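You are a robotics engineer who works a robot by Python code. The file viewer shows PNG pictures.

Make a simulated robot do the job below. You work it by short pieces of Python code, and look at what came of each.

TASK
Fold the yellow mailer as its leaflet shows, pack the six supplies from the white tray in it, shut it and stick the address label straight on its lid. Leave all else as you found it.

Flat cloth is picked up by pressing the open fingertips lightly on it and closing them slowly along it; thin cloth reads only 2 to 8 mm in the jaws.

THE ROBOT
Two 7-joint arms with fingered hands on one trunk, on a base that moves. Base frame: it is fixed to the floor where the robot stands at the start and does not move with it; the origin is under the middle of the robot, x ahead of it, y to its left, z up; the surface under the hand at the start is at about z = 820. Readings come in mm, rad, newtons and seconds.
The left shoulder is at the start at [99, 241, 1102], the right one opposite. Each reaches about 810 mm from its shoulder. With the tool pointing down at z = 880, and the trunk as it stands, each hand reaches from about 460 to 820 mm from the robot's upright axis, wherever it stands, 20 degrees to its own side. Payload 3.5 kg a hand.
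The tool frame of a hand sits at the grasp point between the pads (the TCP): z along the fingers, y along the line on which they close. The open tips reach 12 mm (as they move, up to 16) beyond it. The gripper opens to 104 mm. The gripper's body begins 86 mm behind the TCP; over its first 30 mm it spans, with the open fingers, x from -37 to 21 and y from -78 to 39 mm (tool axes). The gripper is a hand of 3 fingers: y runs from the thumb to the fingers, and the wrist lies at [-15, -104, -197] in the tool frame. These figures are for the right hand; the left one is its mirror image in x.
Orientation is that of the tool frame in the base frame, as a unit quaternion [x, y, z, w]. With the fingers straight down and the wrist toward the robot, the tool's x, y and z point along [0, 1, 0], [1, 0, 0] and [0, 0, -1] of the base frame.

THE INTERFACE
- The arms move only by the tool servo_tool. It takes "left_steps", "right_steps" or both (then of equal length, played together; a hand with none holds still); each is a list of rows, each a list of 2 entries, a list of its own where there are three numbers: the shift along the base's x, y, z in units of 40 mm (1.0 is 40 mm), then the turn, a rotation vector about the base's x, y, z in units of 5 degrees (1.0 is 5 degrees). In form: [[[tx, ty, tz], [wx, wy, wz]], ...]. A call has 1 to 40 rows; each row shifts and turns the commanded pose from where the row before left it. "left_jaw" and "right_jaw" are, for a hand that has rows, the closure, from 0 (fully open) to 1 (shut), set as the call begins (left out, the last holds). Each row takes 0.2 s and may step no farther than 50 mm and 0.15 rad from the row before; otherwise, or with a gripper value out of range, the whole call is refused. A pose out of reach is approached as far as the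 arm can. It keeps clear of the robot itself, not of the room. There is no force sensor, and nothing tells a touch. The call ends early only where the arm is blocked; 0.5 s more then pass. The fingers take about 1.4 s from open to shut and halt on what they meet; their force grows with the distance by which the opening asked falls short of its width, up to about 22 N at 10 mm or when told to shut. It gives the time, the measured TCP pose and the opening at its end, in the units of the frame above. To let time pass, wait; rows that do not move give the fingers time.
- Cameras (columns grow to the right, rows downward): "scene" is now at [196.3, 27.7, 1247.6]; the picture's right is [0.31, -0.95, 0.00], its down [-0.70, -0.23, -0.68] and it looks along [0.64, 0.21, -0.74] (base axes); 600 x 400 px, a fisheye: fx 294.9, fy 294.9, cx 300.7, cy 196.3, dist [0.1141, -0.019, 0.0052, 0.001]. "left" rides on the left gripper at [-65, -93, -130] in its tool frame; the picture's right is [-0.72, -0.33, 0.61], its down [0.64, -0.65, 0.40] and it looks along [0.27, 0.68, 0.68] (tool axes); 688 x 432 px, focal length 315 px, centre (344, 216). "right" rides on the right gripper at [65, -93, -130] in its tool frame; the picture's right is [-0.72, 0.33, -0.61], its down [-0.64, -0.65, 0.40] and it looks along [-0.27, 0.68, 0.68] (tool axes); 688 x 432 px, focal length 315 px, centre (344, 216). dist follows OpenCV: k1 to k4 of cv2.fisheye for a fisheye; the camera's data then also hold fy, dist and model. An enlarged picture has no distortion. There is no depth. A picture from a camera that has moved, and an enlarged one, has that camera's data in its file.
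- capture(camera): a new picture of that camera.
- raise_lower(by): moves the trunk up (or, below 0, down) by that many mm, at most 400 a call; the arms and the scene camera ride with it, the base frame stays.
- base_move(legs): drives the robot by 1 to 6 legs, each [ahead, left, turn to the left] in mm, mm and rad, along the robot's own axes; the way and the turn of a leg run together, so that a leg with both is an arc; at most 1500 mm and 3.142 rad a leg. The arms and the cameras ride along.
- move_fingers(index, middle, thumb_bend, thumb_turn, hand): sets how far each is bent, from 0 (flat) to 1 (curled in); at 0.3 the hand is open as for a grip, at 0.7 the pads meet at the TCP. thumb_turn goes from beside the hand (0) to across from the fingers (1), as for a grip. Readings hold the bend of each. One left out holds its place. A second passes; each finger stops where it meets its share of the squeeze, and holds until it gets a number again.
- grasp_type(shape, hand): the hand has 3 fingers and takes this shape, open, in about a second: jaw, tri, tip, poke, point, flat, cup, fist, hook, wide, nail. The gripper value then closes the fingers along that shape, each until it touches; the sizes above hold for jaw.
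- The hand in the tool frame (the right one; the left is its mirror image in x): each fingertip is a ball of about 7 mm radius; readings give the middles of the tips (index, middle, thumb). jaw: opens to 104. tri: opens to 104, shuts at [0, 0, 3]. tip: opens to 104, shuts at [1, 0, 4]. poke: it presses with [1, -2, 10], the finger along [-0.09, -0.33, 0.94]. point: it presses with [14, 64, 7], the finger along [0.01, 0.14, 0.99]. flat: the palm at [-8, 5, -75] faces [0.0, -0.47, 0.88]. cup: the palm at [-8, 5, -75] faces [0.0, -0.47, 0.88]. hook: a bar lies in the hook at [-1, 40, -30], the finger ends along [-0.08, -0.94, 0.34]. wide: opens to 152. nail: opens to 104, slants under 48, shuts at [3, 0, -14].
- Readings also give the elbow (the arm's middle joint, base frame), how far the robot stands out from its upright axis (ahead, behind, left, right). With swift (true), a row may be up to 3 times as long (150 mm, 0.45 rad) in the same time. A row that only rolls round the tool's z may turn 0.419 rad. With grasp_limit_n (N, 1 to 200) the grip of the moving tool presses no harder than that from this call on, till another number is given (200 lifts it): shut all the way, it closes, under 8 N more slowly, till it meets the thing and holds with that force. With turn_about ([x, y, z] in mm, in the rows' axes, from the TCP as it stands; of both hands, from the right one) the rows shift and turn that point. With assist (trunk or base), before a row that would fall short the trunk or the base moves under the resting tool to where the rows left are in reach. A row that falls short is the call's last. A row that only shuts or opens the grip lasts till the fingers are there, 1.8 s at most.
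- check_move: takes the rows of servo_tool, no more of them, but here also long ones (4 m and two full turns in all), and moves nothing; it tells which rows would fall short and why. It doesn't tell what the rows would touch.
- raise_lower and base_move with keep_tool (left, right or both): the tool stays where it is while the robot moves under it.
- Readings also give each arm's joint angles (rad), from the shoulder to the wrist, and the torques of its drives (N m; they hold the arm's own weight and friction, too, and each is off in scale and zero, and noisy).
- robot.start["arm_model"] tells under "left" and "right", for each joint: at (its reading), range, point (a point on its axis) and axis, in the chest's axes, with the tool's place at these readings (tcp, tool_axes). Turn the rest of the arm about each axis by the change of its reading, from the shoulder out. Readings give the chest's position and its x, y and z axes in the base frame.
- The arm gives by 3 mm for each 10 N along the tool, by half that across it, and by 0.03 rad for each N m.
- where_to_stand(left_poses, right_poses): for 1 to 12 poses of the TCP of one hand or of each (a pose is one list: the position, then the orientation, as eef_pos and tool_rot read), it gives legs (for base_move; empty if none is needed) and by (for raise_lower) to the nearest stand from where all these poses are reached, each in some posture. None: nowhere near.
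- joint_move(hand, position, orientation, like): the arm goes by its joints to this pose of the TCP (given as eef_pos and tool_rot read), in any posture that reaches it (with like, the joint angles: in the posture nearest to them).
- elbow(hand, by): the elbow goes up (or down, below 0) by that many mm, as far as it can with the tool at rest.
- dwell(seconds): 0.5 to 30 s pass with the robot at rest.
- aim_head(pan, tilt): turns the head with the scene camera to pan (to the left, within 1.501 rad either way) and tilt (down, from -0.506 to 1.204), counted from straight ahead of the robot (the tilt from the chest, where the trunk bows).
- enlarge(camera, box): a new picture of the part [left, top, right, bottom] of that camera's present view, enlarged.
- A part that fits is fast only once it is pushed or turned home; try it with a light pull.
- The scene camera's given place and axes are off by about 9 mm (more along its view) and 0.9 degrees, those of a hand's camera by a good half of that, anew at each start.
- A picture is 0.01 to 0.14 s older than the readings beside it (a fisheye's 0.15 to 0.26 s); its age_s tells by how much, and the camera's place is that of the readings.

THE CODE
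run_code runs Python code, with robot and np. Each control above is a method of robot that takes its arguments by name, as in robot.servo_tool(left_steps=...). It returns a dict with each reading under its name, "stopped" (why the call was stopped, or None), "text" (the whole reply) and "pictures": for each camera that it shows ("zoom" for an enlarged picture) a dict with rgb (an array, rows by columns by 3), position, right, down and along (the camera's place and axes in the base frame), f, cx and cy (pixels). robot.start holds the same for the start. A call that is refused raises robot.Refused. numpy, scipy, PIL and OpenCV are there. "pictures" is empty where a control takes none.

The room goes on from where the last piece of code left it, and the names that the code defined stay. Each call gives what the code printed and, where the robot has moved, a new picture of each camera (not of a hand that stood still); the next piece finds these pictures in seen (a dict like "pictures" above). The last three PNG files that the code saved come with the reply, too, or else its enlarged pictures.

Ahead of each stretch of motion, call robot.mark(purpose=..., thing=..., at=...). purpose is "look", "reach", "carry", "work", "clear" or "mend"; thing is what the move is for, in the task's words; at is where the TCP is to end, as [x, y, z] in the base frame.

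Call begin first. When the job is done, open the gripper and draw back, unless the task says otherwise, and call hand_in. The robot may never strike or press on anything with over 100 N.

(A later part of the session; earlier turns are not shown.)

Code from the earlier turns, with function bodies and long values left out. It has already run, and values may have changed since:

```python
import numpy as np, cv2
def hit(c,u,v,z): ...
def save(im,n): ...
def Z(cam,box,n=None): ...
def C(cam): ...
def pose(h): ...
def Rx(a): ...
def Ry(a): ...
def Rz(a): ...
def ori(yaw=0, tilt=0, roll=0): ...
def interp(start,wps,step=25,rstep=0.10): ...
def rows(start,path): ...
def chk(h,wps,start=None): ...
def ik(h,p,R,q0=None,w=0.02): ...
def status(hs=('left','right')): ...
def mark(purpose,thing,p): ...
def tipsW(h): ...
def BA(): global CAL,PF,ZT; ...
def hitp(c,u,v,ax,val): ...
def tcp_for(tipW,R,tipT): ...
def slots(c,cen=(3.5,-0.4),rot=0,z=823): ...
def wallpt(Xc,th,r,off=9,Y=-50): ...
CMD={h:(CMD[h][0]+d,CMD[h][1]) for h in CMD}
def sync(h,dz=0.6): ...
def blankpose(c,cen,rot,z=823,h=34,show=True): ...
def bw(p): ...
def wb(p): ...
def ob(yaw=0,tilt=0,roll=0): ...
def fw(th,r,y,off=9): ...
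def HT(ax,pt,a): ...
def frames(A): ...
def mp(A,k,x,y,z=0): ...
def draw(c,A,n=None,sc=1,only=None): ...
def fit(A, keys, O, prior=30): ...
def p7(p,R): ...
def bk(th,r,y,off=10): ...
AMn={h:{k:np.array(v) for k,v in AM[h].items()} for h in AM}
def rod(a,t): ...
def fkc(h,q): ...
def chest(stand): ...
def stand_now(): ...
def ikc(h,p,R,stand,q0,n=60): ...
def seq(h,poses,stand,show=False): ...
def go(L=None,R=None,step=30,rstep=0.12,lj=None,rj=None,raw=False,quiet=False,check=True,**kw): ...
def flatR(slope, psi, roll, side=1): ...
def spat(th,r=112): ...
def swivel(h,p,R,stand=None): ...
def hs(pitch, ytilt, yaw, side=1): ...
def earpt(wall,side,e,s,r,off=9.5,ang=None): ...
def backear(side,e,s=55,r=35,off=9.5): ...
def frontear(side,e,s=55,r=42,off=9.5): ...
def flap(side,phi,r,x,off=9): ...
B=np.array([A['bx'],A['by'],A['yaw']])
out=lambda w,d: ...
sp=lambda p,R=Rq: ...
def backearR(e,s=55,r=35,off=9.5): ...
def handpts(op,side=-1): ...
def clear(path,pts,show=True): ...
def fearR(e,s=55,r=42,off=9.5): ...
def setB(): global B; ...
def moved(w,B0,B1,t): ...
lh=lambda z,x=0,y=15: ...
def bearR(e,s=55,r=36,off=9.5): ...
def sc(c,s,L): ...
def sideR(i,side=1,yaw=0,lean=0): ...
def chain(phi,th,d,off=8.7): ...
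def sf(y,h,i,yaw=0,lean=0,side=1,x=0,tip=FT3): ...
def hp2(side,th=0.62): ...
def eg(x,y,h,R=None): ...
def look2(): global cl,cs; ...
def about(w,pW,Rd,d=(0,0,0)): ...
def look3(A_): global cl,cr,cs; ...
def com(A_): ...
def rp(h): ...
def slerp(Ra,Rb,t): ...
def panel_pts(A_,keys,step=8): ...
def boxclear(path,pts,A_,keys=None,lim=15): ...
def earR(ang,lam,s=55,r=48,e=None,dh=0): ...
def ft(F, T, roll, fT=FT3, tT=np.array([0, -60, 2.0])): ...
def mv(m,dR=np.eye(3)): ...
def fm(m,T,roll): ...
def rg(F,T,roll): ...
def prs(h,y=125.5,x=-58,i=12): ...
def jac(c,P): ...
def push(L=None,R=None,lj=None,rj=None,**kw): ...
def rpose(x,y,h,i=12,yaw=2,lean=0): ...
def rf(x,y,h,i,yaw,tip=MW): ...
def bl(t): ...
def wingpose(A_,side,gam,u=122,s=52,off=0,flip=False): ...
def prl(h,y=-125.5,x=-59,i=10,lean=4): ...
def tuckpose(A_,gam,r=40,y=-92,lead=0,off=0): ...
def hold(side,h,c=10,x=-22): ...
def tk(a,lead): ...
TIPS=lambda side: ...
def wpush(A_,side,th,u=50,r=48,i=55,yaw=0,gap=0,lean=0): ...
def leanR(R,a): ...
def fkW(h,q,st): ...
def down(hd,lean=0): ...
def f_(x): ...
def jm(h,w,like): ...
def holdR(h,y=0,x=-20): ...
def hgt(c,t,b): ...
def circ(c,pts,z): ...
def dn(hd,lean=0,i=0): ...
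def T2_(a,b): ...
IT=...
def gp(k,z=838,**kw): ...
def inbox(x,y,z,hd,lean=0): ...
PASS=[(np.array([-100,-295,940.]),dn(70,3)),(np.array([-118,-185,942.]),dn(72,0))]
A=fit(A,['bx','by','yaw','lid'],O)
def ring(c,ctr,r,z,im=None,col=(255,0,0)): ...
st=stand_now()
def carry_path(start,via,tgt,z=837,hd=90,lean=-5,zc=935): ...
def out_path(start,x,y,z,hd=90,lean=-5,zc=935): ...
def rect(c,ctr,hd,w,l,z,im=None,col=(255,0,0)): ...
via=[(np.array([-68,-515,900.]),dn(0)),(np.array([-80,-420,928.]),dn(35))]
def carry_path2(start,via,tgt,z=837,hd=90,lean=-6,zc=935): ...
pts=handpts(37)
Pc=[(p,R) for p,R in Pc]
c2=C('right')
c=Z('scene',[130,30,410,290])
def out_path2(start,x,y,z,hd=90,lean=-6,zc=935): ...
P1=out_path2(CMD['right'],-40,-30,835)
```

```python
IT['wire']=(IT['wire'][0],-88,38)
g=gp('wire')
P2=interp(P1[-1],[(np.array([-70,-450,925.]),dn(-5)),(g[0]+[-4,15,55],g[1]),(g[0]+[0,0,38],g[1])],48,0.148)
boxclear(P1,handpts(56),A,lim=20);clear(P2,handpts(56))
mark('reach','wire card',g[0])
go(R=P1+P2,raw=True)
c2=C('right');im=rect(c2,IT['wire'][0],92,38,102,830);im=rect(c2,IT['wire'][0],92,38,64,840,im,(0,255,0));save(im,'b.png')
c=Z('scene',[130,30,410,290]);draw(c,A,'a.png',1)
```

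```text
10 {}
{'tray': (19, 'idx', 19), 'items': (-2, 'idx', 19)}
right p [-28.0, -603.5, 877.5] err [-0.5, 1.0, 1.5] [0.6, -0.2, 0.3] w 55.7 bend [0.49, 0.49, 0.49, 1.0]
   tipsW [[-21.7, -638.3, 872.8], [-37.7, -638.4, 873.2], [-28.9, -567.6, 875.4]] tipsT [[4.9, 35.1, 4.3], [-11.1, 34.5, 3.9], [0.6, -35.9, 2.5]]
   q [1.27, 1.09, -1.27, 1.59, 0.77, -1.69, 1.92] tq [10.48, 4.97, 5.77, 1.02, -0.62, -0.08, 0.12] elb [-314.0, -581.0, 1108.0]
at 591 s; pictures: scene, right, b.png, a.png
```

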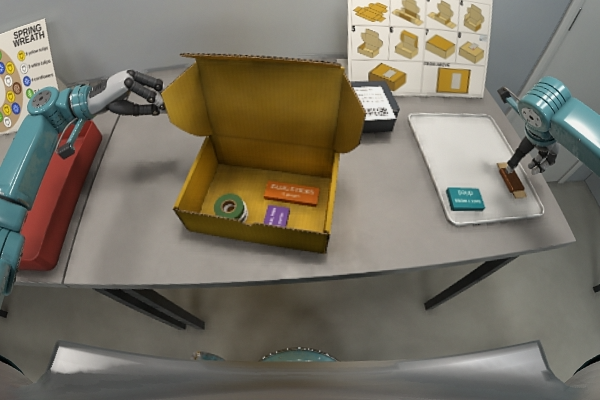

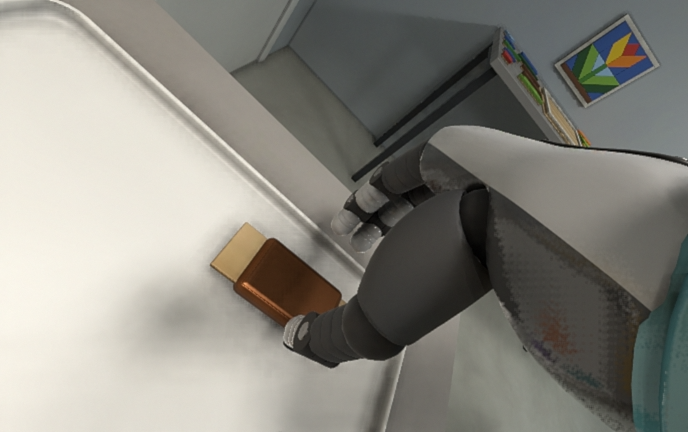

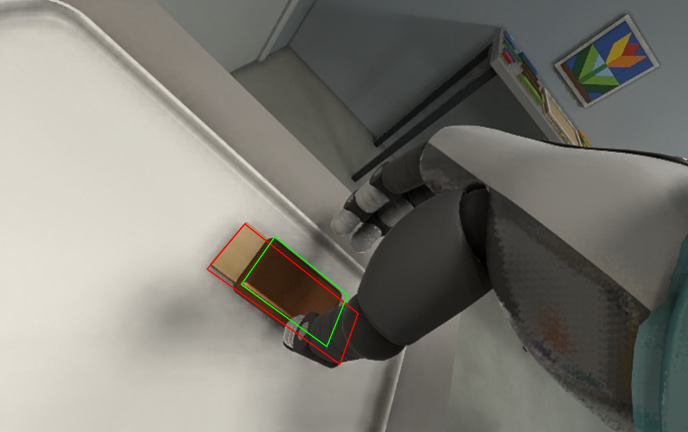

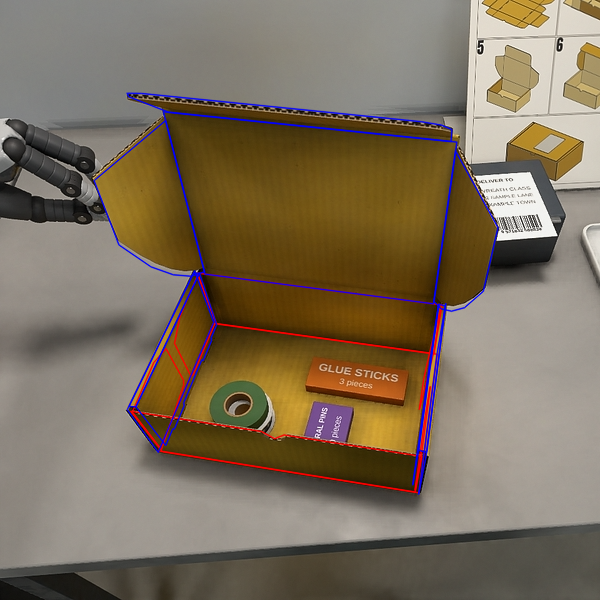

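```python
print([hit(c2,u,v,838).round() for u,v in [(200,125),(290,205),(350,262)]])
print([hit(c2,u,v,826).round() for u,v in [(235,170),(300,228),(345,268)]])
print([hit(c2,u,v,840).round() for u,v in [(273,238),(343,295),(240,283)]], [hit(c2,u,v,833).round() for u,v in [(247,222),(210,263)]])
cz=Z('right',[190,180,390,340],'b.png')
print([wb(hit(c,u,v,836)).round() for u,v in [(313,357),(408,369),(406,397),(306,384)]])
print([wb(hit(c,u,v,835)).round() for u,v in [(312,402),(352,407)]])
```

```text
[array([  86., -652.,  838.]), array([  10., -652.,  838.]), array([ -51., -649.,  838.])]
[array([  53., -652.,  826.]), array([  -8., -652.,  826.]), array([ -55., -652.,  826.])]
[array([   5., -621.,  840.]), array([ -56., -622.,  840.]), array([   5., -585.,  840.])] [array([  24., -622.,  833.]), array([  24., -586.,  833.])]
[array([ 46.,   2., 836.]), array([  48., -102.,  836.]), array([  13., -105.,  836.]), array([ 11.,   1., 836.])]
[array([ -9., -10., 835.]), array([ -8., -52., 835.])]
at 591 s; pictures: b.png
```

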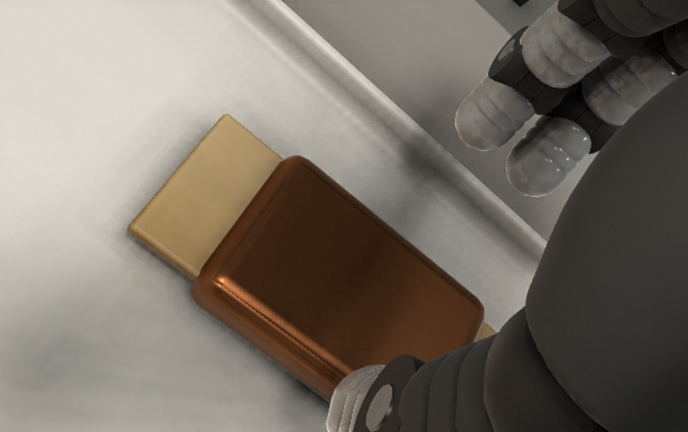

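```python
IT['wire']=((-26.5,-602.5),-89,38)
g=gp('wire',836.5)
go(R=interp(CMD['right'],[(g[0]+[0,0,9],g[1])],18)+[(g[0]+[0,0,3],g[1]),g],raw=True,quiet=True)
go(R=[g]*3,raw=True,rj=1.0,grasp_limit_n=14)
zg=pose('right')[0][2]
mark('carry','wire card',inbox(21,-48,849,0)[0])
go(R=[(g[0]+[0,0,8],g[1]),(g[0]+[0,0,28],g[1])],raw=True)
c2=C('right');save(c2['rgb'],'b.png')
```

```text
right p [-26.2, -600.7, 835.9] err [0.3, 1.8, -0.6] [0.5, -0.1, 0.4] w 38.1 bend [0.57, 0.56, 0.55, 1.0]
   tipsW [[-19.6, -625.9, 832.5], [-36.9, -625.8, 831.9], [-26.6, -573.9, 833.6]] tipsT [[6.0, 25.4, 3.2], [-11.3, 24.9, 3.8], [0.2, -26.8, 2.5]]
   q [1.22, 1.05, -1.31, 1.52, 0.74, -1.61, 1.97] tq [11.36, 4.52, 5.86, 0.85, -0.58, -0.17, 0.06] elb [-310.0, -575.0, 1097.0]
right p [-28.0, -602.3, 865.2] err [-1.5, 0.2, 0.7] [0.5, -0.1, 0.4] w 38.0 bend [0.57, 0.56, 0.55, 1.0]
   tipsW [[-21.4, -627.5, 861.8], [-38.7, -627.4, 861.2], [-28.5, -575.5, 862.9]] tipsT [[6.0, 25.4, 3.2], [-11.3, 24.9, 3.8], [0.2, -26.8, 2.5]]
   q [1.26, 1.07, -1.29, 1.56, 0.76, -1.67, 1.94] tq [11.67, 4.0, 6.36, 0.99, -0.51, -0.23, 0.05] elb [-311.0, -579.0, 1104.0]
at 595 s; pictures: scene, right, b.png
```

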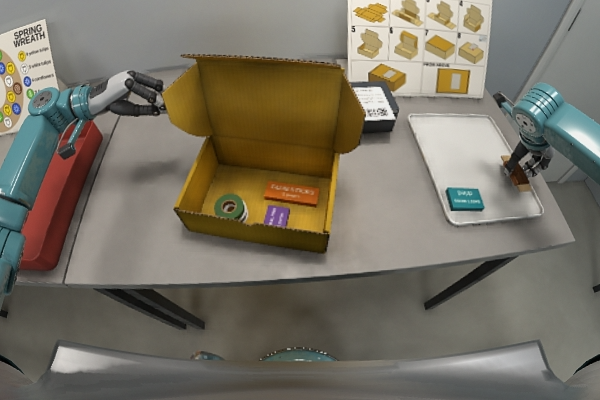

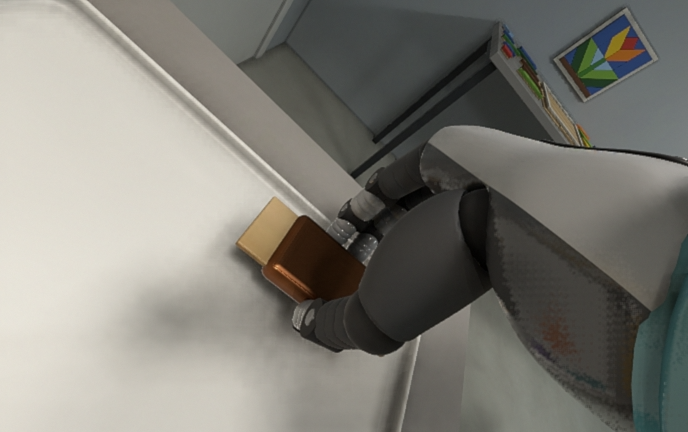

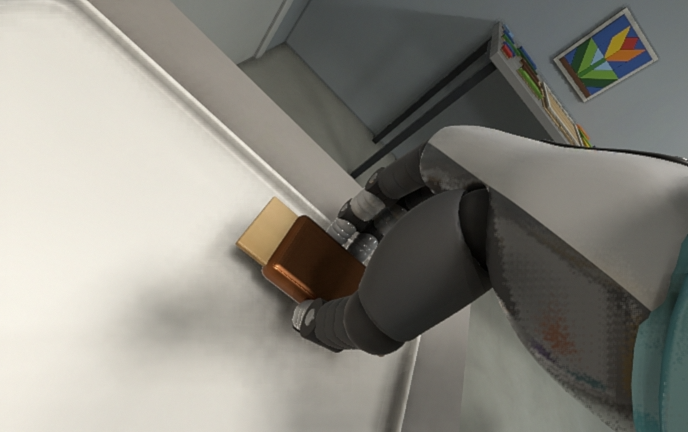

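```python
w=[(np.array([-32,-585,895.]),dn(-80)),(np.array([-70,-450,928.]),dn(-5)),PASS[0],PASS[1],(np.array([-78,-108,938.]),dn(25)),inbox(10,-52,934,0),inbox(21,-52,912,0),inbox(22,-52,859,0)]
Pc=interp(CMD['right'],w,45,0.148)+interp(w[-1],[inbox(22,-52,847,0)],4.5)
pts=handpts(38)
for s in (-1,1):
    for t in (-1,1): pts['g%d%d'%(s,t)]=(np.array([s*52,t*19,10.]),1)
boxclear(Pc,pts,A,lim=30);clear(Pc[2:],pts);print(np.round(seq('right',Pc,st),2))
go(R=Pc,raw=True)
c2=C('right');draw(c2,A,'b.png')
c=Z('scene',[130,30,410,290]);draw(c,A,'a.png',1)
```

```text
40 {'f': (22, 'g1-1', 26), 'b': (17, 'pipm', 39), 'lid': (18, 'pipm', 35), 'feR': (22, 'g-1-1', 35), 'beR': (14, 'g-1-1', 35), 'oR': (20, 'g-1-1', 29), 'sR': (18, 'g-1-1', 31), 'iR': (18, 'g-1-1', 31), 'wR': (28, 'g-11', 24)}
{'table': (15, 'idx', 37), 'items': (21, 'mid', 0)}
[0.43 0.43 0.46 0.5  0.52 0.46 0.4  0.36 0.32 0.29 0.28 0.27 0.27 0.28 0.3  0.32 0.34 0.37 0.4  0.44 0.37 0.32 0.29 0.27 0.26 0.26 0.27 0.29 0.32
 0.36 0.4  0.46 0.52 0.49 0.49 0.48 0.47 0.47 0.47 0.46]
right p [-30.3, -93.1, 849.6] err [-0.9, -0.4, 2.6] [0.5, 0.3, 0.2] w 37.9 bend [0.57, 0.57, 0.55, 1.0]
   tipsW [[-4.8, -93.7, 846.8], [-9.0, -110.1, 845.5], [-57.2, -85.6, 846.7]] tipsT [[5.7, 24.8, 2.6], [-11.3, 24.9, 3.8], [0.5, -27.9, 3.1]]
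   q [1.36, 0.18, -1.63, 1.8, 0.57, -1.68, 1.78] tq [10.87, -0.7, 5.03, 1.82, -0.3, 0.08, 0.05] elb [-164.0, -358.0, 1065.0]
at 603 s; pictures: scene, right, b.png, a.png
```

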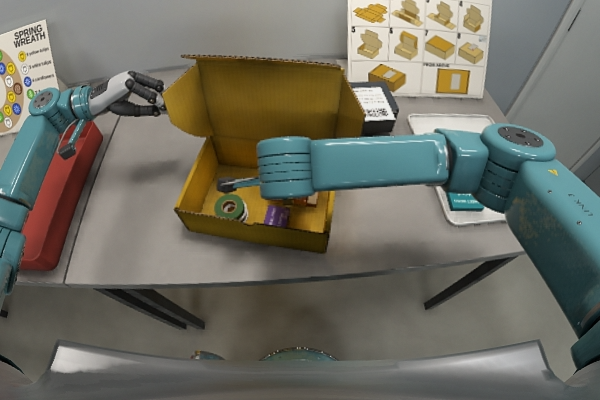

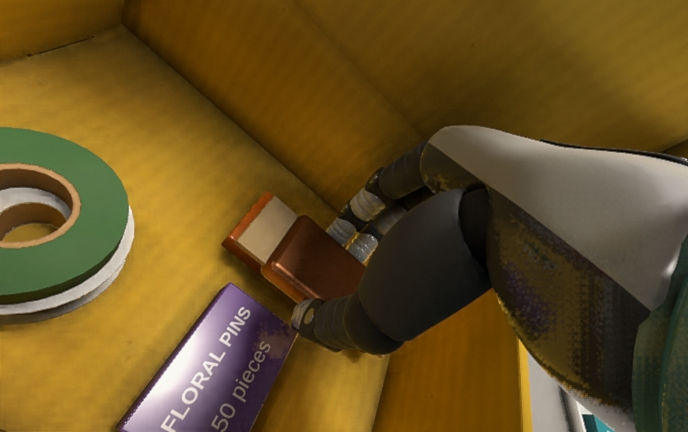

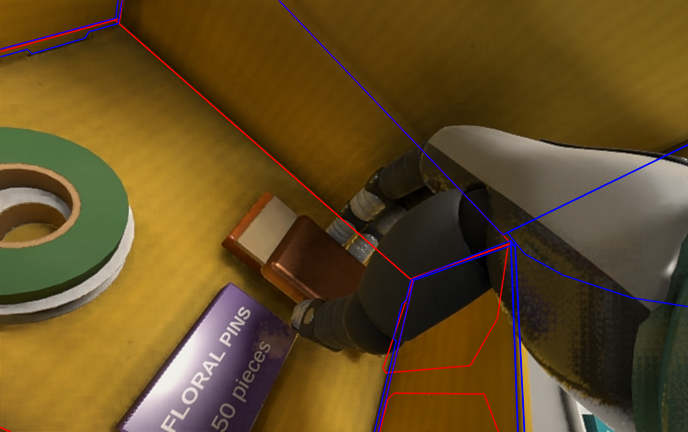

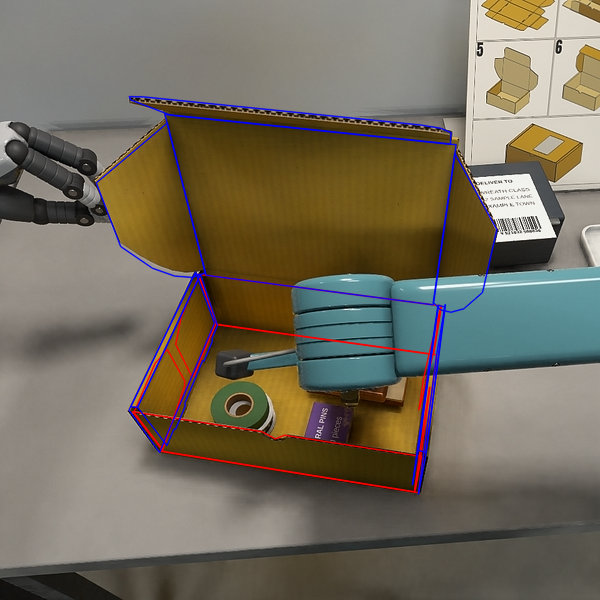

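```python
mark('clear','wire card',CMD['right'][0]+[0,0,70])
go(R=[CMD['right']]*2,raw=True,rj=1-50/152)
P1=interp(CMD['right'],[inbox(21,-52,865,0),inbox(17,-52,912,0),(np.array([-78,-108,938.]),dn(25)),PASS[1],PASS[0]],48,0.148)
boxclear(P1,handpts(50),A,lim=20)
mark('reach','sheet moss',gp('moss')[0])
go(R=P1,raw=True,quiet=True)
P2=interp(P1[-1],[(np.array([-76,-420,915.]),dn(15)),gp('moss',876)],48,0.148)
go(R=P2,raw=True,rj=1-72/152)
c2=C('right');im=rect(c2,IT['moss'][0],IT['moss'][1],50,74,839);save(im,'b.png')
c=Z('scene',[130,30,410,290]);draw(c,A,'a.png',1)
```

```text
right p [-30.6, -92.4, 847.0] err [-1.2, 0.2, 0.0] [0.5, 0.4, 0.3] w 49.0 bend [0.52, 0.51, 0.51, 1.0]
   tipsW [[1.5, -94.3, 843.2], [-2.7, -110.4, 842.3], [-61.8, -82.7, 843.8]] tipsT [[6.0, 31.6, 3.5], [-10.6, 31.5, 4.3], [1.8, -32.6, 3.5]]
   q [1.36, 0.18, -1.63, 1.8, 0.57, -1.68, 1.78] tq [12.5, -1.42, 5.82, 1.83, -0.56, -0.03, 0.06] elb [-167.0, -360.0, 1064.0]
16 {'b': (14, 'pip', 0), 'lid': (15, 'pip', 0)}
right p [-70.1, -453.6, 876.4] err [-1.1, 1.7, 0.4] [0.3, 0.4, 0.1] w 71.1 bend [0.43, 0.43, 0.43, 0.99]
   tipsW [[-27.2, -452.3, 872.2], [-28.5, -469.4, 872.5], [-114.3, -448.0, 873.6]] tipsT [[6.1, 42.5, 3.9], [-11.1, 43.1, 3.6], [0.6, -44.5, 3.1]]
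   q [1.44, 1.41, -1.63, 2.17, 0.76, -0.93, 1.08] tq [7.62, 2.25, 6.15, 0.9, -0.3, 0.43, 0.02] elb [-393.0, -610.0, 1150.0]
at 611 s; pictures: scene, right, b.png, a.png
```

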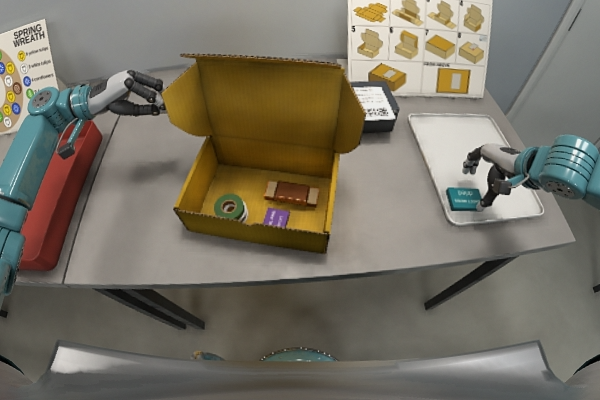

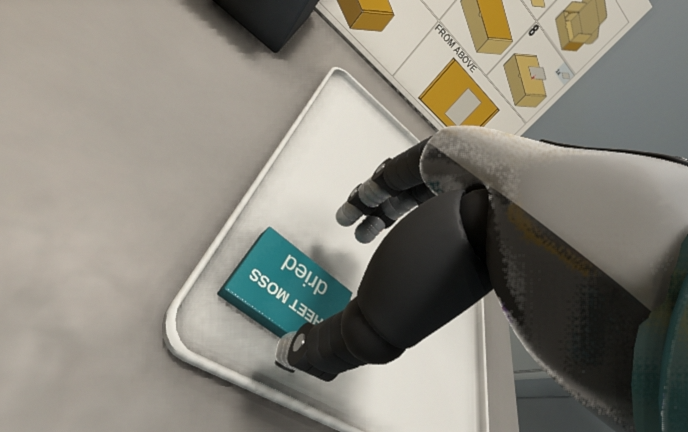

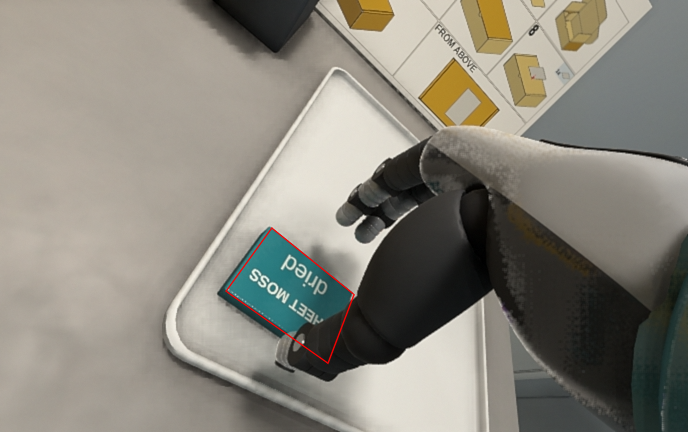

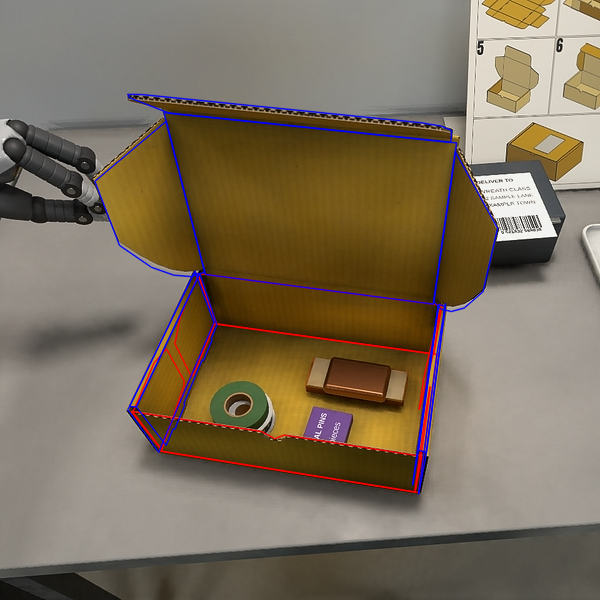

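```python
cz=Z('scene',[240,170,330,240],'a.png')
g=gp('moss',837);g=(g[0]+[1.5,0,0],g[1])
go(R=interp(CMD['right'],[(g[0]+[0,0,9],g[1])],18)+[(g[0]+[0,0,3],g[1]),g],raw=True,quiet=True)
go(R=[g]*3,raw=True,rj=1.0,grasp_limit_n=14)
zg=pose('right')[0][2]
mark('carry','sheet moss',inbox(-37,-36,847,90)[0])
go(R=[(g[0]+[0,0,8],g[1]),(g[0]+[0,0,28],g[1])],raw=True)
c2=C('right');save(c2['rgb'],'b.png')
```

```text
right p [-69.8, -454.8, 836.8] err [-2.3, 0.5, -0.2] [0.2, 0.3, 0.1] w 44.1 bend [0.54, 0.54, 0.53, 1.0]
   tipsW [[-41.9, -452.1, 832.8], [-42.8, -468.9, 833.0], [-101.5, -451.6, 834.2]] tipsT [[5.7, 27.4, 3.9], [-11.0, 28.4, 3.6], [-0.4, -31.9, 2.8]]
   q [1.35, 1.37, -1.66, 2.11, 0.63, -0.86, 1.16] tq [7.21, 3.26, 5.73, 1.26, -0.32, 0.31, 0.04] elb [-386.0, -609.0, 1137.0]
right p [-68.2, -454.1, 864.0] err [-0.7, 1.2, -1.0] [0.1, 0.3, 0.2] w 42.6 bend [0.55, 0.54, 0.54, 1.0]
   tipsW [[-40.4, -451.4, 860.0], [-42.9, -468.1, 859.7], [-100.0, -451.0, 861.3]] tipsT [[5.7, 27.4, 3.9], [-11.2, 26.7, 4.2], [-0.4, -31.9, 2.8]]
   q [1.4, 1.4, -1.62, 2.15, 0.72, -0.91, 1.1] tq [7.36, 3.37, 6.14, 1.06, -0.24, 0.33, 0.01] elb [-395.0, -610.0, 1148.0]
at 615 s; pictures: scene, right, a.png, b.png
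```

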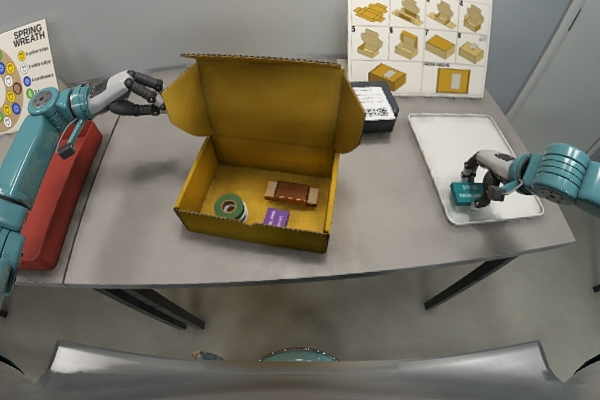

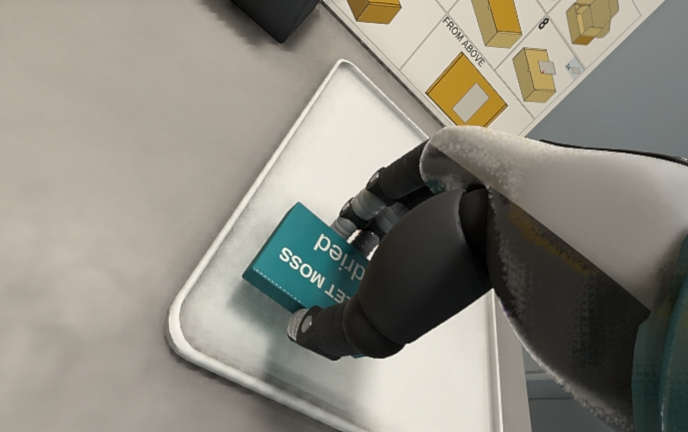

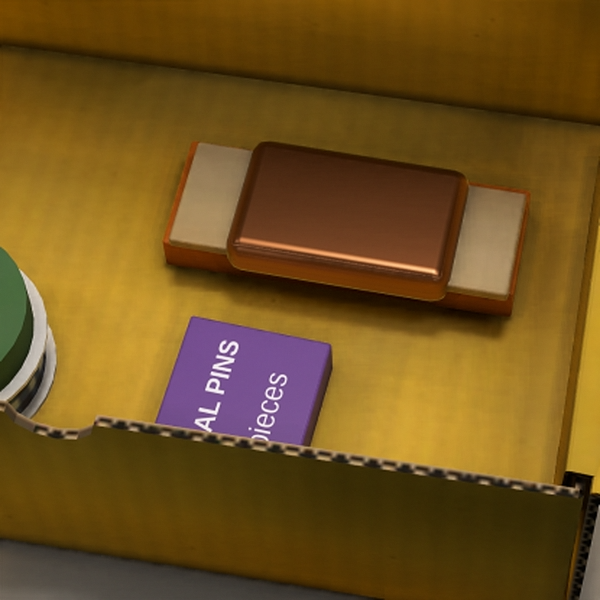

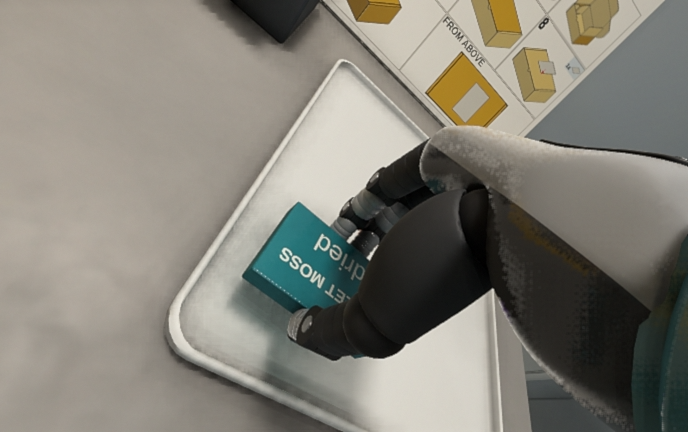

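```python
for z in (835,838):
    print([wb(hit(cz,u,v,z)).round(1) for u,v in [(191,317),(331,345),(157,425),(303,445)]])
print(wb(hit(cz,333,373,823)).round(1))
print('wire',[wb(hit(cz,u,v,845)).round(1) for u,v in [(228,255),(445,285)]],'glue',[wb(hit(cz,u,v,823)).round(1) for u,v in [(166,263),(511,314)]],[wb(hit(cz,u,v,836)).round(1) for u,v in [(164,240),(512,291)]])
p,R=pose('right')
for z in (865,867,870):print([(R.T@(hit(c2,u,v,z)-p)).round(1) for u,v in [(300,202),(250,266),(302,308),(366,258)]])
```

```text
[array([-14.4, -12.1, 835. ]), array([-16.7, -53.9, 835. ]), array([-50.4, -10.7, 835. ]), array([-49.6, -52.3, 835. ])]
[array([-16.1, -12.8, 838. ]), array([-18.4, -54.3, 838. ]), array([-51.9, -11.4, 838. ]), array([-51.1, -52.7, 838. ])]
[-19.1 -54.7 823. ]
wire [array([  2.2, -20.2, 845. ]), array([  2.8, -83.8, 845. ])] glue [array([  9.8,   2.3, 823. ]), array([   9.7, -103.2,  823. ])] [array([  9.7,   1.6, 836. ]), array([   9.7, -102.8,  836. ])]
[array([35.3, 23.7, -1.1]), array([ 37.6, -24.9,  -0.9]), array([  6.1, -26.2,  -0.9]), array([-16.6,  24. ,  -1.1])]
[array([35.7, 22. , -3.1]), array([ 37.9, -26. ,  -2.9]), array([  6.9, -27.3,  -2.9]), array([-15.4,  22.2,  -3.1])]
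[array([36.2, 19.3, -6.1]), array([ 38.4, -27.5,  -5.9]), array([  8.1, -28.8,  -5.9]), array([-13.7,  19.5,  -6.1])]
at 615 s; pictures: none, as the robot has not moved
```

```python
cz=Z('scene',[190,170,280,240],'a.png')
TP=wb(hit(c,239,402,856));print(TP)
via=[(np.array([-70,-445,900.]),dn(5)),(np.array([-85,-380,930.]),dn(40))]
Pc=carry_path(CMD['right'],via,(-32,53),z=868,zc=938)
pts=handpts(44)
for s in (-1,1):
    for t in (-1,1): pts['g%d%d'%(s,t)]=(np.array([s*37,t*25-2,11.]),1)
boxclear(Pc,pts,A,lim=30);clear(Pc[2:],pts);print(np.round(seq('right',Pc,st),2))
```

```text
[-33.9   56.71 856.  ]
25 {'f': (14, 'g1-1', 24), 'tuck': (20, 'wrist', 21), 'sL': (25, 'pipm', 22), 'iL': (25, 'pipm', 22), 'feR': (26, 'g1-1', 15), 'oR': (24, 'mid', 13), 'sR': (21, 'g1-1', 15), 'iR': (21, 'g1-1', 15), 'wR': (29, 'mcpm', 12)}
{'table': (36, 'idx', 22), 'items': (28, 'idx', 0)}
[0.34 0.33 0.33 0.33 0.33 0.34 0.35 0.37 0.38 0.41 0.44 0.37 0.32 0.29 0.36 0.43 0.52 0.62 0.65 0.53 0.52 0.51 0.51 0.51 0.51]
at 615 s; pictures: a.png
```

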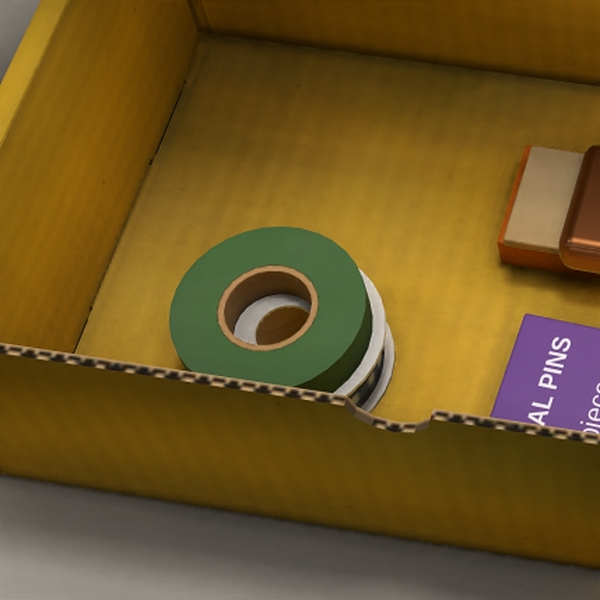

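```python
Pc=carry_path(CMD['right'],via,(-30,56),z=868,zc=938)
mark('carry','sheet moss',Pc[-1][0])
go(R=Pc,raw=True)
c2=C('right');draw(c2,A,'b.png')
c=Z('scene',[170,140,330,260],'a.png')
```

```text
right p [-54.0, 25.1, 868.5] err [-1.3, 0.2, 0.5] [0.1, 0.5, 0.2] w 42.5 bend [0.55, 0.54, 0.54, 1.0]
   tipsW [[-52.8, 53.1, 864.6], [-36.8, 49.7, 864.7], [-60.8, -6.3, 864.9]] tipsT [[5.7, 27.4, 3.9], [-10.6, 28.1, 3.7], [-1.2, -32.1, 3.6]]
   q [1.48, 0.11, -1.64, 1.53, 1.32, -0.82, 0.04] tq [13.0, -1.14, 6.44, 0.97, 0.01, 0.71, 0.05] elb [-152.0, -344.0, 1102.0]
at 620 s; pictures: scene, right, b.png, a.png
```

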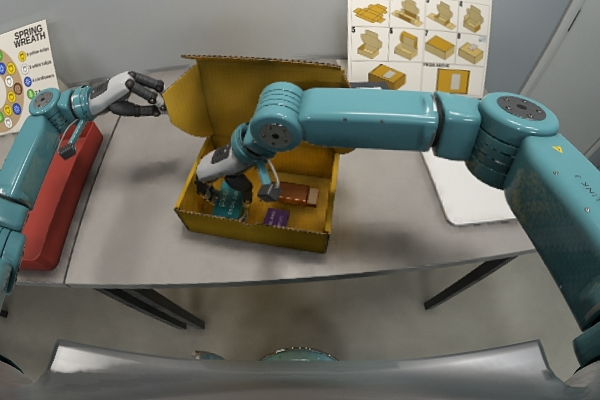

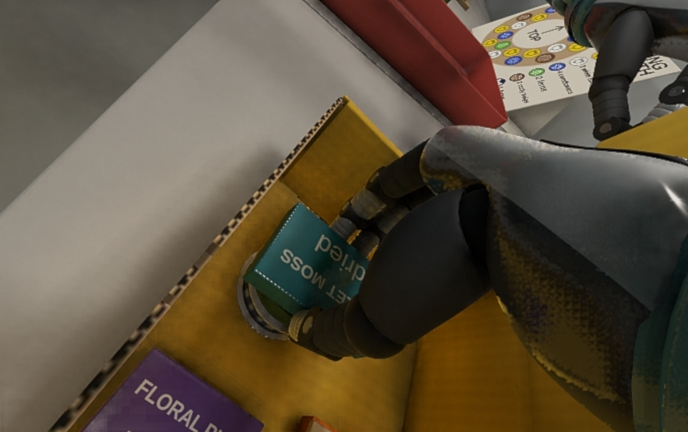

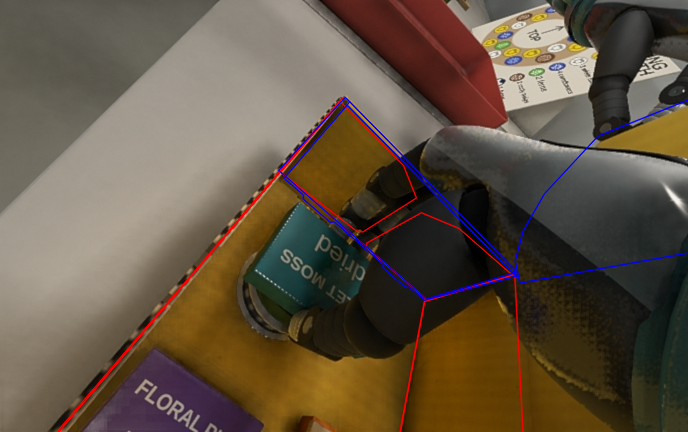

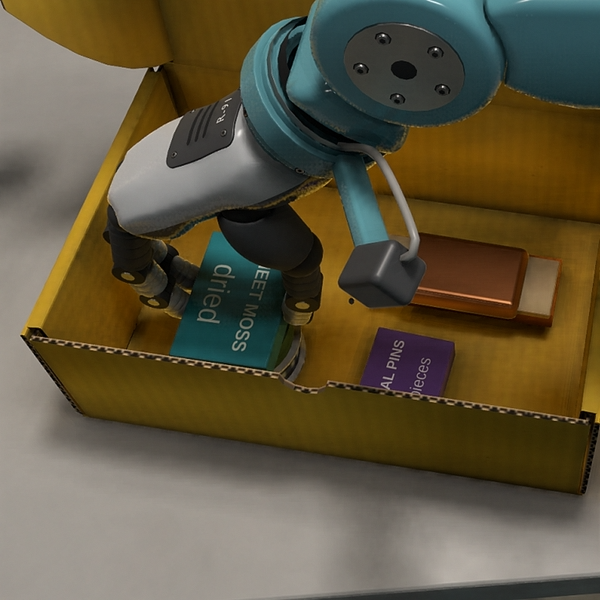

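```python
cz2=Z('right',[60,320,280,432],'b.png')
for z in (835,837,839): print([wb(hit(c2,u,v,z)).round(1) for u,v in [(154,348),(262,423),(85,430)]])
print([wb(hit(c2,u,v,905)).round(1) for u,v in [(150,325),(100,385),(260,205)]])
```

```text
[array([-76.8, -10. , 835. ]), array([-15.7, -13.2, 835. ]), array([-77.8, -42.3, 835. ])]
[array([-76.9, -10.4, 837. ]), array([-16.5, -13.5, 837. ]), array([-77.9, -42.2, 837. ])]
[array([-77. , -10.7, 839. ]), array([-17.4, -13.9, 839. ]), array([-78. , -42.2, 839. ])]
[array([-86.1, -18.6, 905. ]), array([-85.9, -33.5, 905. ]), array([-84. ,  32.6, 905. ])]
at 620 s; pictures: b.png
```

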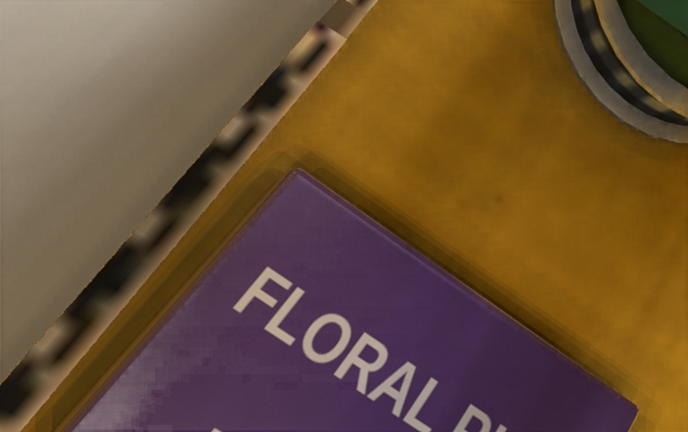

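```python
mark('clear','sheet moss',CMD['right'][0]+[0,0,28])
go(R=[CMD['right']]*2,raw=True,rj=1-58/152,quiet=True)
mark('mend','floral pins',inbox(-46,-34,835,90)[0])
P1=interp(CMD['right'],[inbox(-30,56,880,90),inbox(-33,52,896,90,-3),inbox(-44,-26,897,90,-5),inbox(-46,-35,880,89,-4)],30,0.14)
boxclear(P1,handpts(58),A,lim=25)
go(R=P1,raw=True,quiet=True)
P2=interp(CMD['right'],[inbox(-46,-35,848,88,-2)],12)+interp(inbox(-46,-35,848,88,-2),[inbox(-46,-34.5,835,88,-2)],5)
boxclear(P2,handpts(58),A,lim=25)
go(R=P2,raw=True,rj=1-52/152)
c2=C('right');save(c2['rgb'],'b.png')
c=Z('scene',[170,140,330,260],'a.png')
```

```text
6 {'f': (22, 'pip', 5), 'tuck': (18, 'wrist', 0), 'feL': (24, 'pip', 0), 'sL': (18, 'pip', 0), 'iL': (18, 'pip', 0)}
6 {'f': (14, 'thenar', 4), 'sR': (23, 'thenar', 5), 'iR': (23, 'thenar', 5)}
right p [-92.3, -57.9, 835.2] err [-1.5, 0.9, 0.2] [-0.5, 0.0, 0.0] w 52.0 bend [0.5, 0.5, 0.5, 1.0]
   tipsW [[-88.7, -24.2, 830.4], [-72.7, -29.5, 831.5], [-102.0, -90.0, 832.1]] tipsT [[6.3, 33.3, 4.3], [-10.6, 32.8, 3.8], [0.3, -33.5, 3.4]]
   q [1.42, 0.4, -1.71, 1.87, 1.06, -0.79, 0.22] tq [10.83, -0.33, 5.22, 1.22, -0.02, 0.38, 0.04] elb [-179.0, -427.0, 1086.0]
at 625 s; pictures: scene, right, b.png, a.png
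```

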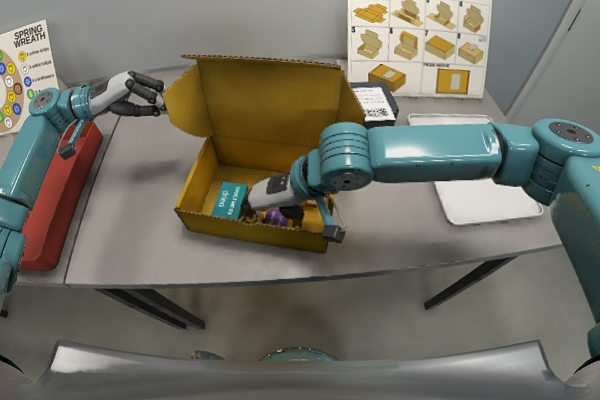

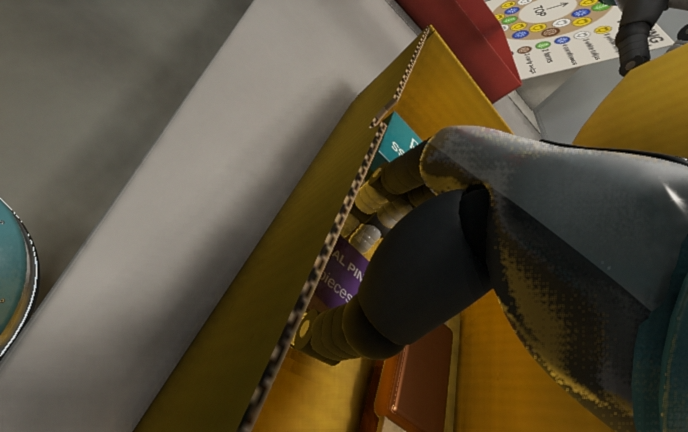

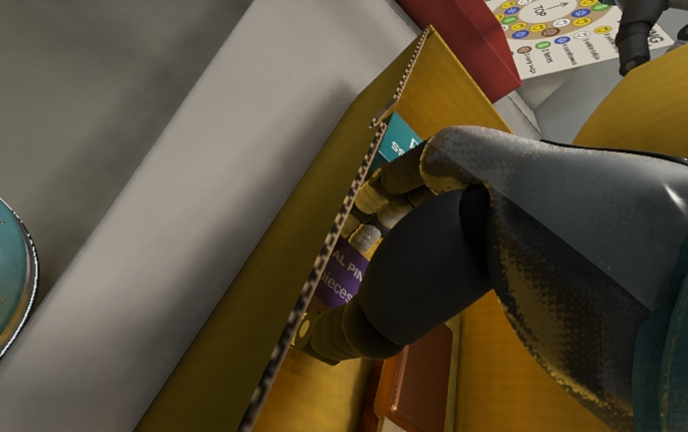

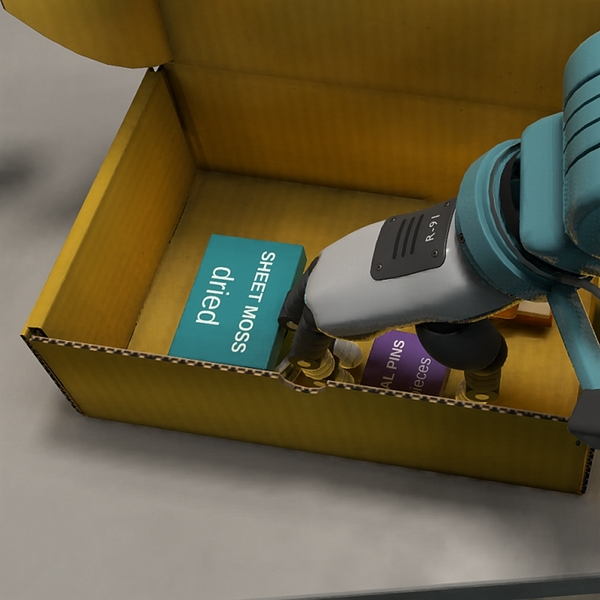

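```python
go(R=[CMD['right']]*2,raw=True,rj=1.0,grasp_limit_n=14)
go(R=[inbox(-46,-34.5,838,88,-2),inbox(-40,-35,838.5,89,-2),inbox(-34,-35.5,838,90,-2),inbox(-34,-35.5,835,90,-2)],raw=True)
mark('clear','floral pins',inbox(-38,-35,925,90)[0])
go(R=[CMD['right']]*2,raw=True,rj=1-49/152)
P1=interp(CMD['right'],[inbox(-34.5,-35.5,852,90,-2),inbox(-37,-35,885,90,-5),inbox(-42,-38,925,90,-6)],25,0.14)
boxclear(P1,handpts(50),A,lim=25)
go(R=P1,raw=True)
c2=C('right');draw(c2,A,'b.png')
c=Z('scene',[130,30,410,290]);draw(c,A,'a.png',1)
```

```text
right p [-92.3, -57.5, 835.3] err [-1.5, 1.2, 0.3] [-0.4, 0.1, -0.1] w 36.1 bend [0.56, 0.56, 0.56, 1.0]
   tipsW [[-90.8, -31.7, 830.4], [-74.3, -37.0, 831.2], [-99.5, -83.2, 832.0]] tipsT [[6.1, 25.2, 4.5], [-11.2, 24.8, 4.3], [-0.3, -26.6, 3.5]]
   q [1.42, 0.4, -1.71, 1.87, 1.06, -0.79, 0.22] tq [11.13, 0.74, 4.4, 1.52, 0.1, 0.02, 0.0] elb [-178.0, -429.0, 1087.0]
right p [-79.9, -63.7, 835.8] err [-0.5, -1.0, 0.8] [-0.6, 0.0, -0.1] w 35.4 bend [0.56, 0.56, 0.56, 1.0]
   tipsW [[-79.3, -37.8, 830.8], [-62.7, -42.5, 831.7], [-86.2, -89.5, 832.6]] tipsT [[6.1, 25.2, 4.5], [-11.2, 24.8, 4.3], [-0.3, -26.6, 3.5]]
   q [1.44, 0.4, -1.71, 1.82, 1.16, -0.76, 0.1] tq [11.67, -0.55, 5.97, 0.99, 0.02, 0.38, -0.03] elb [-175.0, -431.0, 1093.0]
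right p [-79.9, -63.7, 835.5] err [-0.5, -1.0, 0.5] [-0.3, 0.1, -0.0] w 51.3 bend [0.49, 0.51, 0.51, 1.0]
   tipsW [[-77.0, -29.5, 831.2], [-60.2, -35.7, 831.3], [-87.4, -96.0, 832.8]] tipsT [[5.9, 33.8, 3.9], [-11.9, 32.0, 4.4], [-0.8, -33.2, 2.9]]
   q [1.44, 0.4, -1.71, 1.82, 1.16, -0.76, 0.1] tq [12.24, -0.45, 5.85, 1.48, -0.04, 0.47, 0.03] elb [-175.0, -431.0, 1093.0]
5 {'sR': (24, 'thenar', 0), 'iR': (24, 'thenar', 0), 'wR': (15, 'wrist', 0)}
right p [-88.3, -62.5, 924.1] err [-0.5, 0.6, -0.9] [-0.3, 0.1, 0.3] w 50.0 bend [0.51, 0.51, 0.51, 1.0]
   tipsW [[-86.0, -30.0, 920.0], [-68.5, -34.5, 920.8], [-95.4, -94.9, 921.5]] tipsT [[6.1, 32.1, 3.3], [-11.9, 32.0, 4.4], [-0.8, -33.2, 2.9]]
   q [1.61, 0.43, -1.63, 2.0, 1.2, -0.91, 0.22] tq [12.06, -0.43, 6.29, 0.42, 0.0, 0.5, 0.03] elb [-169.0, -436.0, 1139.0]
at 630 s; pictures: scene, right, b.png, a.png
```

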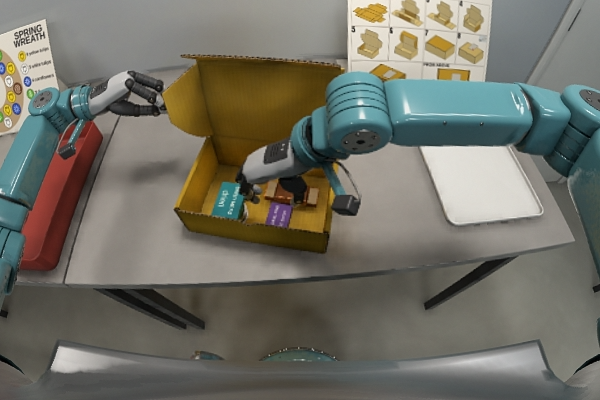

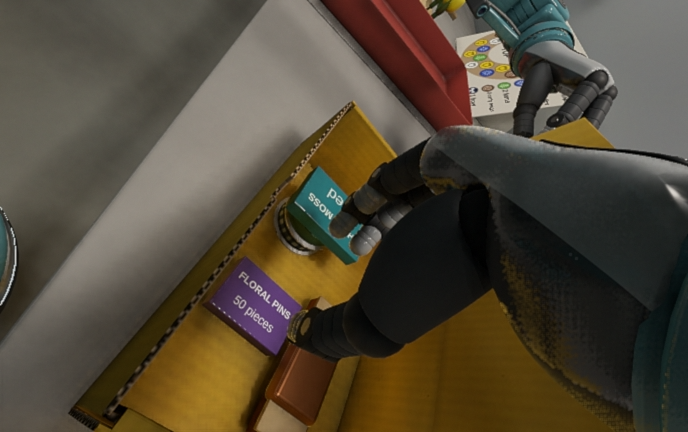

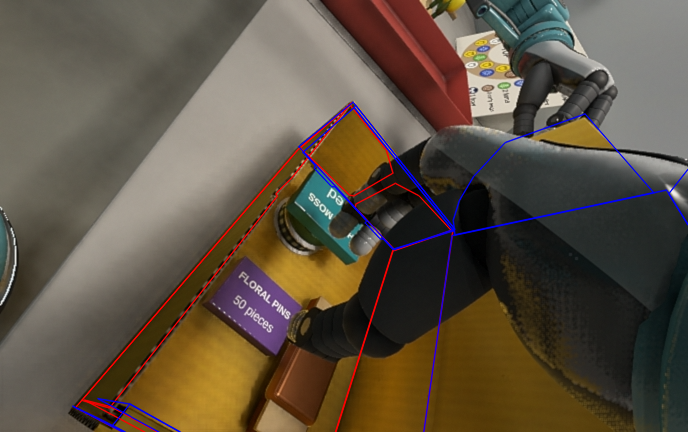

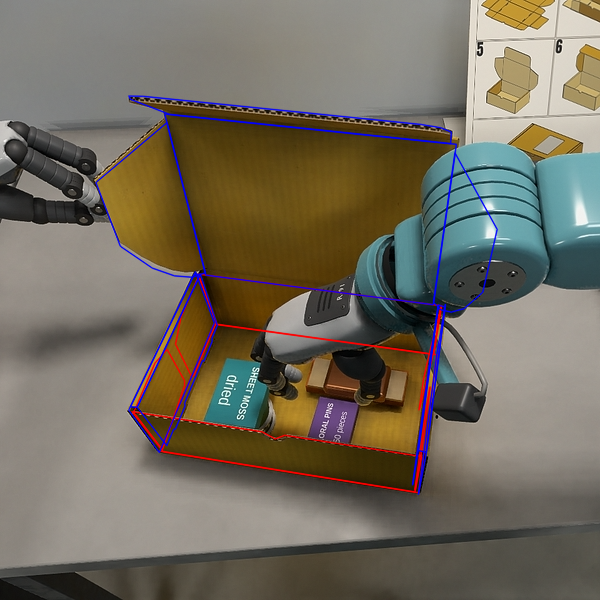

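```python
def lidf(beta,A_=None):
    a=dict(A if A_ is None else A_);Tb=frames(a)['b'];O=(Tb@[167,0,0,1])[:3]
    Rb=Rz(a['yaw']);b=np.radians(beta)
    return O,Rb@[-np.cos(b),0,np.sin(b)],Rb@[np.sin(b),0,np.cos(b)],Rb@[0,1.,0]
def vg(side,beta,u=115,lat=123.8,nin=50,rho=25,gam=0,h=33,A_=None,lift=0):
    O,d,n,y=lidf(beta,A_);l=y*side;r=np.radians(rho)
    yt=-np.sin(r)*l+np.cos(r)*n;zt=-np.cos(r)*l-np.sin(r)*n
    g=np.radians(gam);zt=np.cos(g)*zt-np.sin(g)*d
    R=np.stack([np.cross(yt,zt),yt,zt],1)
    th=O+u*d+lat*l+(lift-nin)*n
    return (th-R@np.array([0,-h,3.]),R)
def Ab(beta,**kw):
    a=dict(A);a['lid']=180-a['b']-beta;a.update(kw);return a
print(180-A['b']-A['lid'])
st=stand_now();print(st)
print(pose('left')[1].round(2))
for h,side in (('left',1),('right',-1)):
  for g0,g1 in ((0,0),(20,0),(20,20),(35,20),(0,-20),(-15,-15),(20,-20)):
    pre=vg(side,97,lat=185,gam=g0)
    w=[pre] if h=='left' else [PASS[1],pre]
    P=interp(CMD[h],w,45,0.14);n0=len(P)
    P+=[vg(side,97,gam=g0)]+[vg(side,b,gam=g0+(g1-g0)*(97-b)/64) for b in np.linspace(90,33,8)]
    m=np.array(seq(h,P,st));print(h,g0,g1,n0,m[:n0].min().round(2),m[n0:].round(2))
```

```text
97.57340557657437
(np.float64(-496.89987295911146), np.float64(-70.60600790529483), np.float64(-4.790520439489389), 1177.1)
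[[ 0.99  0.09  0.11]
 [ 0.15 -0.64 -0.76]
 [ 0.    0.77 -0.64]]
left 0 0 13 0.24 [0.42 0.43 0.44 0.43 0.43 0.41 0.39 0.37 0.35]
left 20 0 11 0.36 [0.5  0.52 0.54 0.53 0.52 0.49 0.45 0.4  0.35]
left 20 20 11 0.36 [0.5  0.53 0.57 0.59 0.61 0.61 0.61 0.59 0.57]
left 35 20 10 0.46 [0.57 0.61 0.65 0.68 0.68 0.67 0.65 0.61 0.57]
left 0 -20 13 0.24 [0.42 0.42 0.41 0.38 0.34 0.29 0.22 0.14 0.05]
left -15 -15 14 0.16 [0.4  0.38 0.35 0.32 0.29 0.26 0.22 0.18 0.14]
left 20 -20 11 0.36 [0.5  0.51 0.5  0.48 0.43 0.37 0.28 0.18 0.05]
right 0 0 17 0.29 [0.71 0.71 0.7  0.66 0.63 0.62 0.61 0.62 0.6 ]
right 20 0 15 0.29 [0.72 0.64 0.57 0.53 0.51 0.51 0.54 0.58 0.61]
right 20 20 15 0.29 [0.72 0.63 0.54 0.46 0.39 0.35 0.33 0.33 0.35]
right 35 20 14 0.29 [0.68 0.57 0.46 0.37 0.31 0.28 0.28 0.3  0.35]
right 0 -20 17 0.29 [0.71 0.69 0.65 0.61 0.57 0.54 0.52 0.51 0.52]
right -15 -15 19 0.29 [0.57 0.56 0.55 0.54 0.53 0.52 0.52 0.52 0.53]
right 20 -20 15 0.29 [0.72 0.66 0.61 0.6  0.63 0.62 0.56 0.52 0.52]
at 630 s; pictures: none, as the robot has not moved
```

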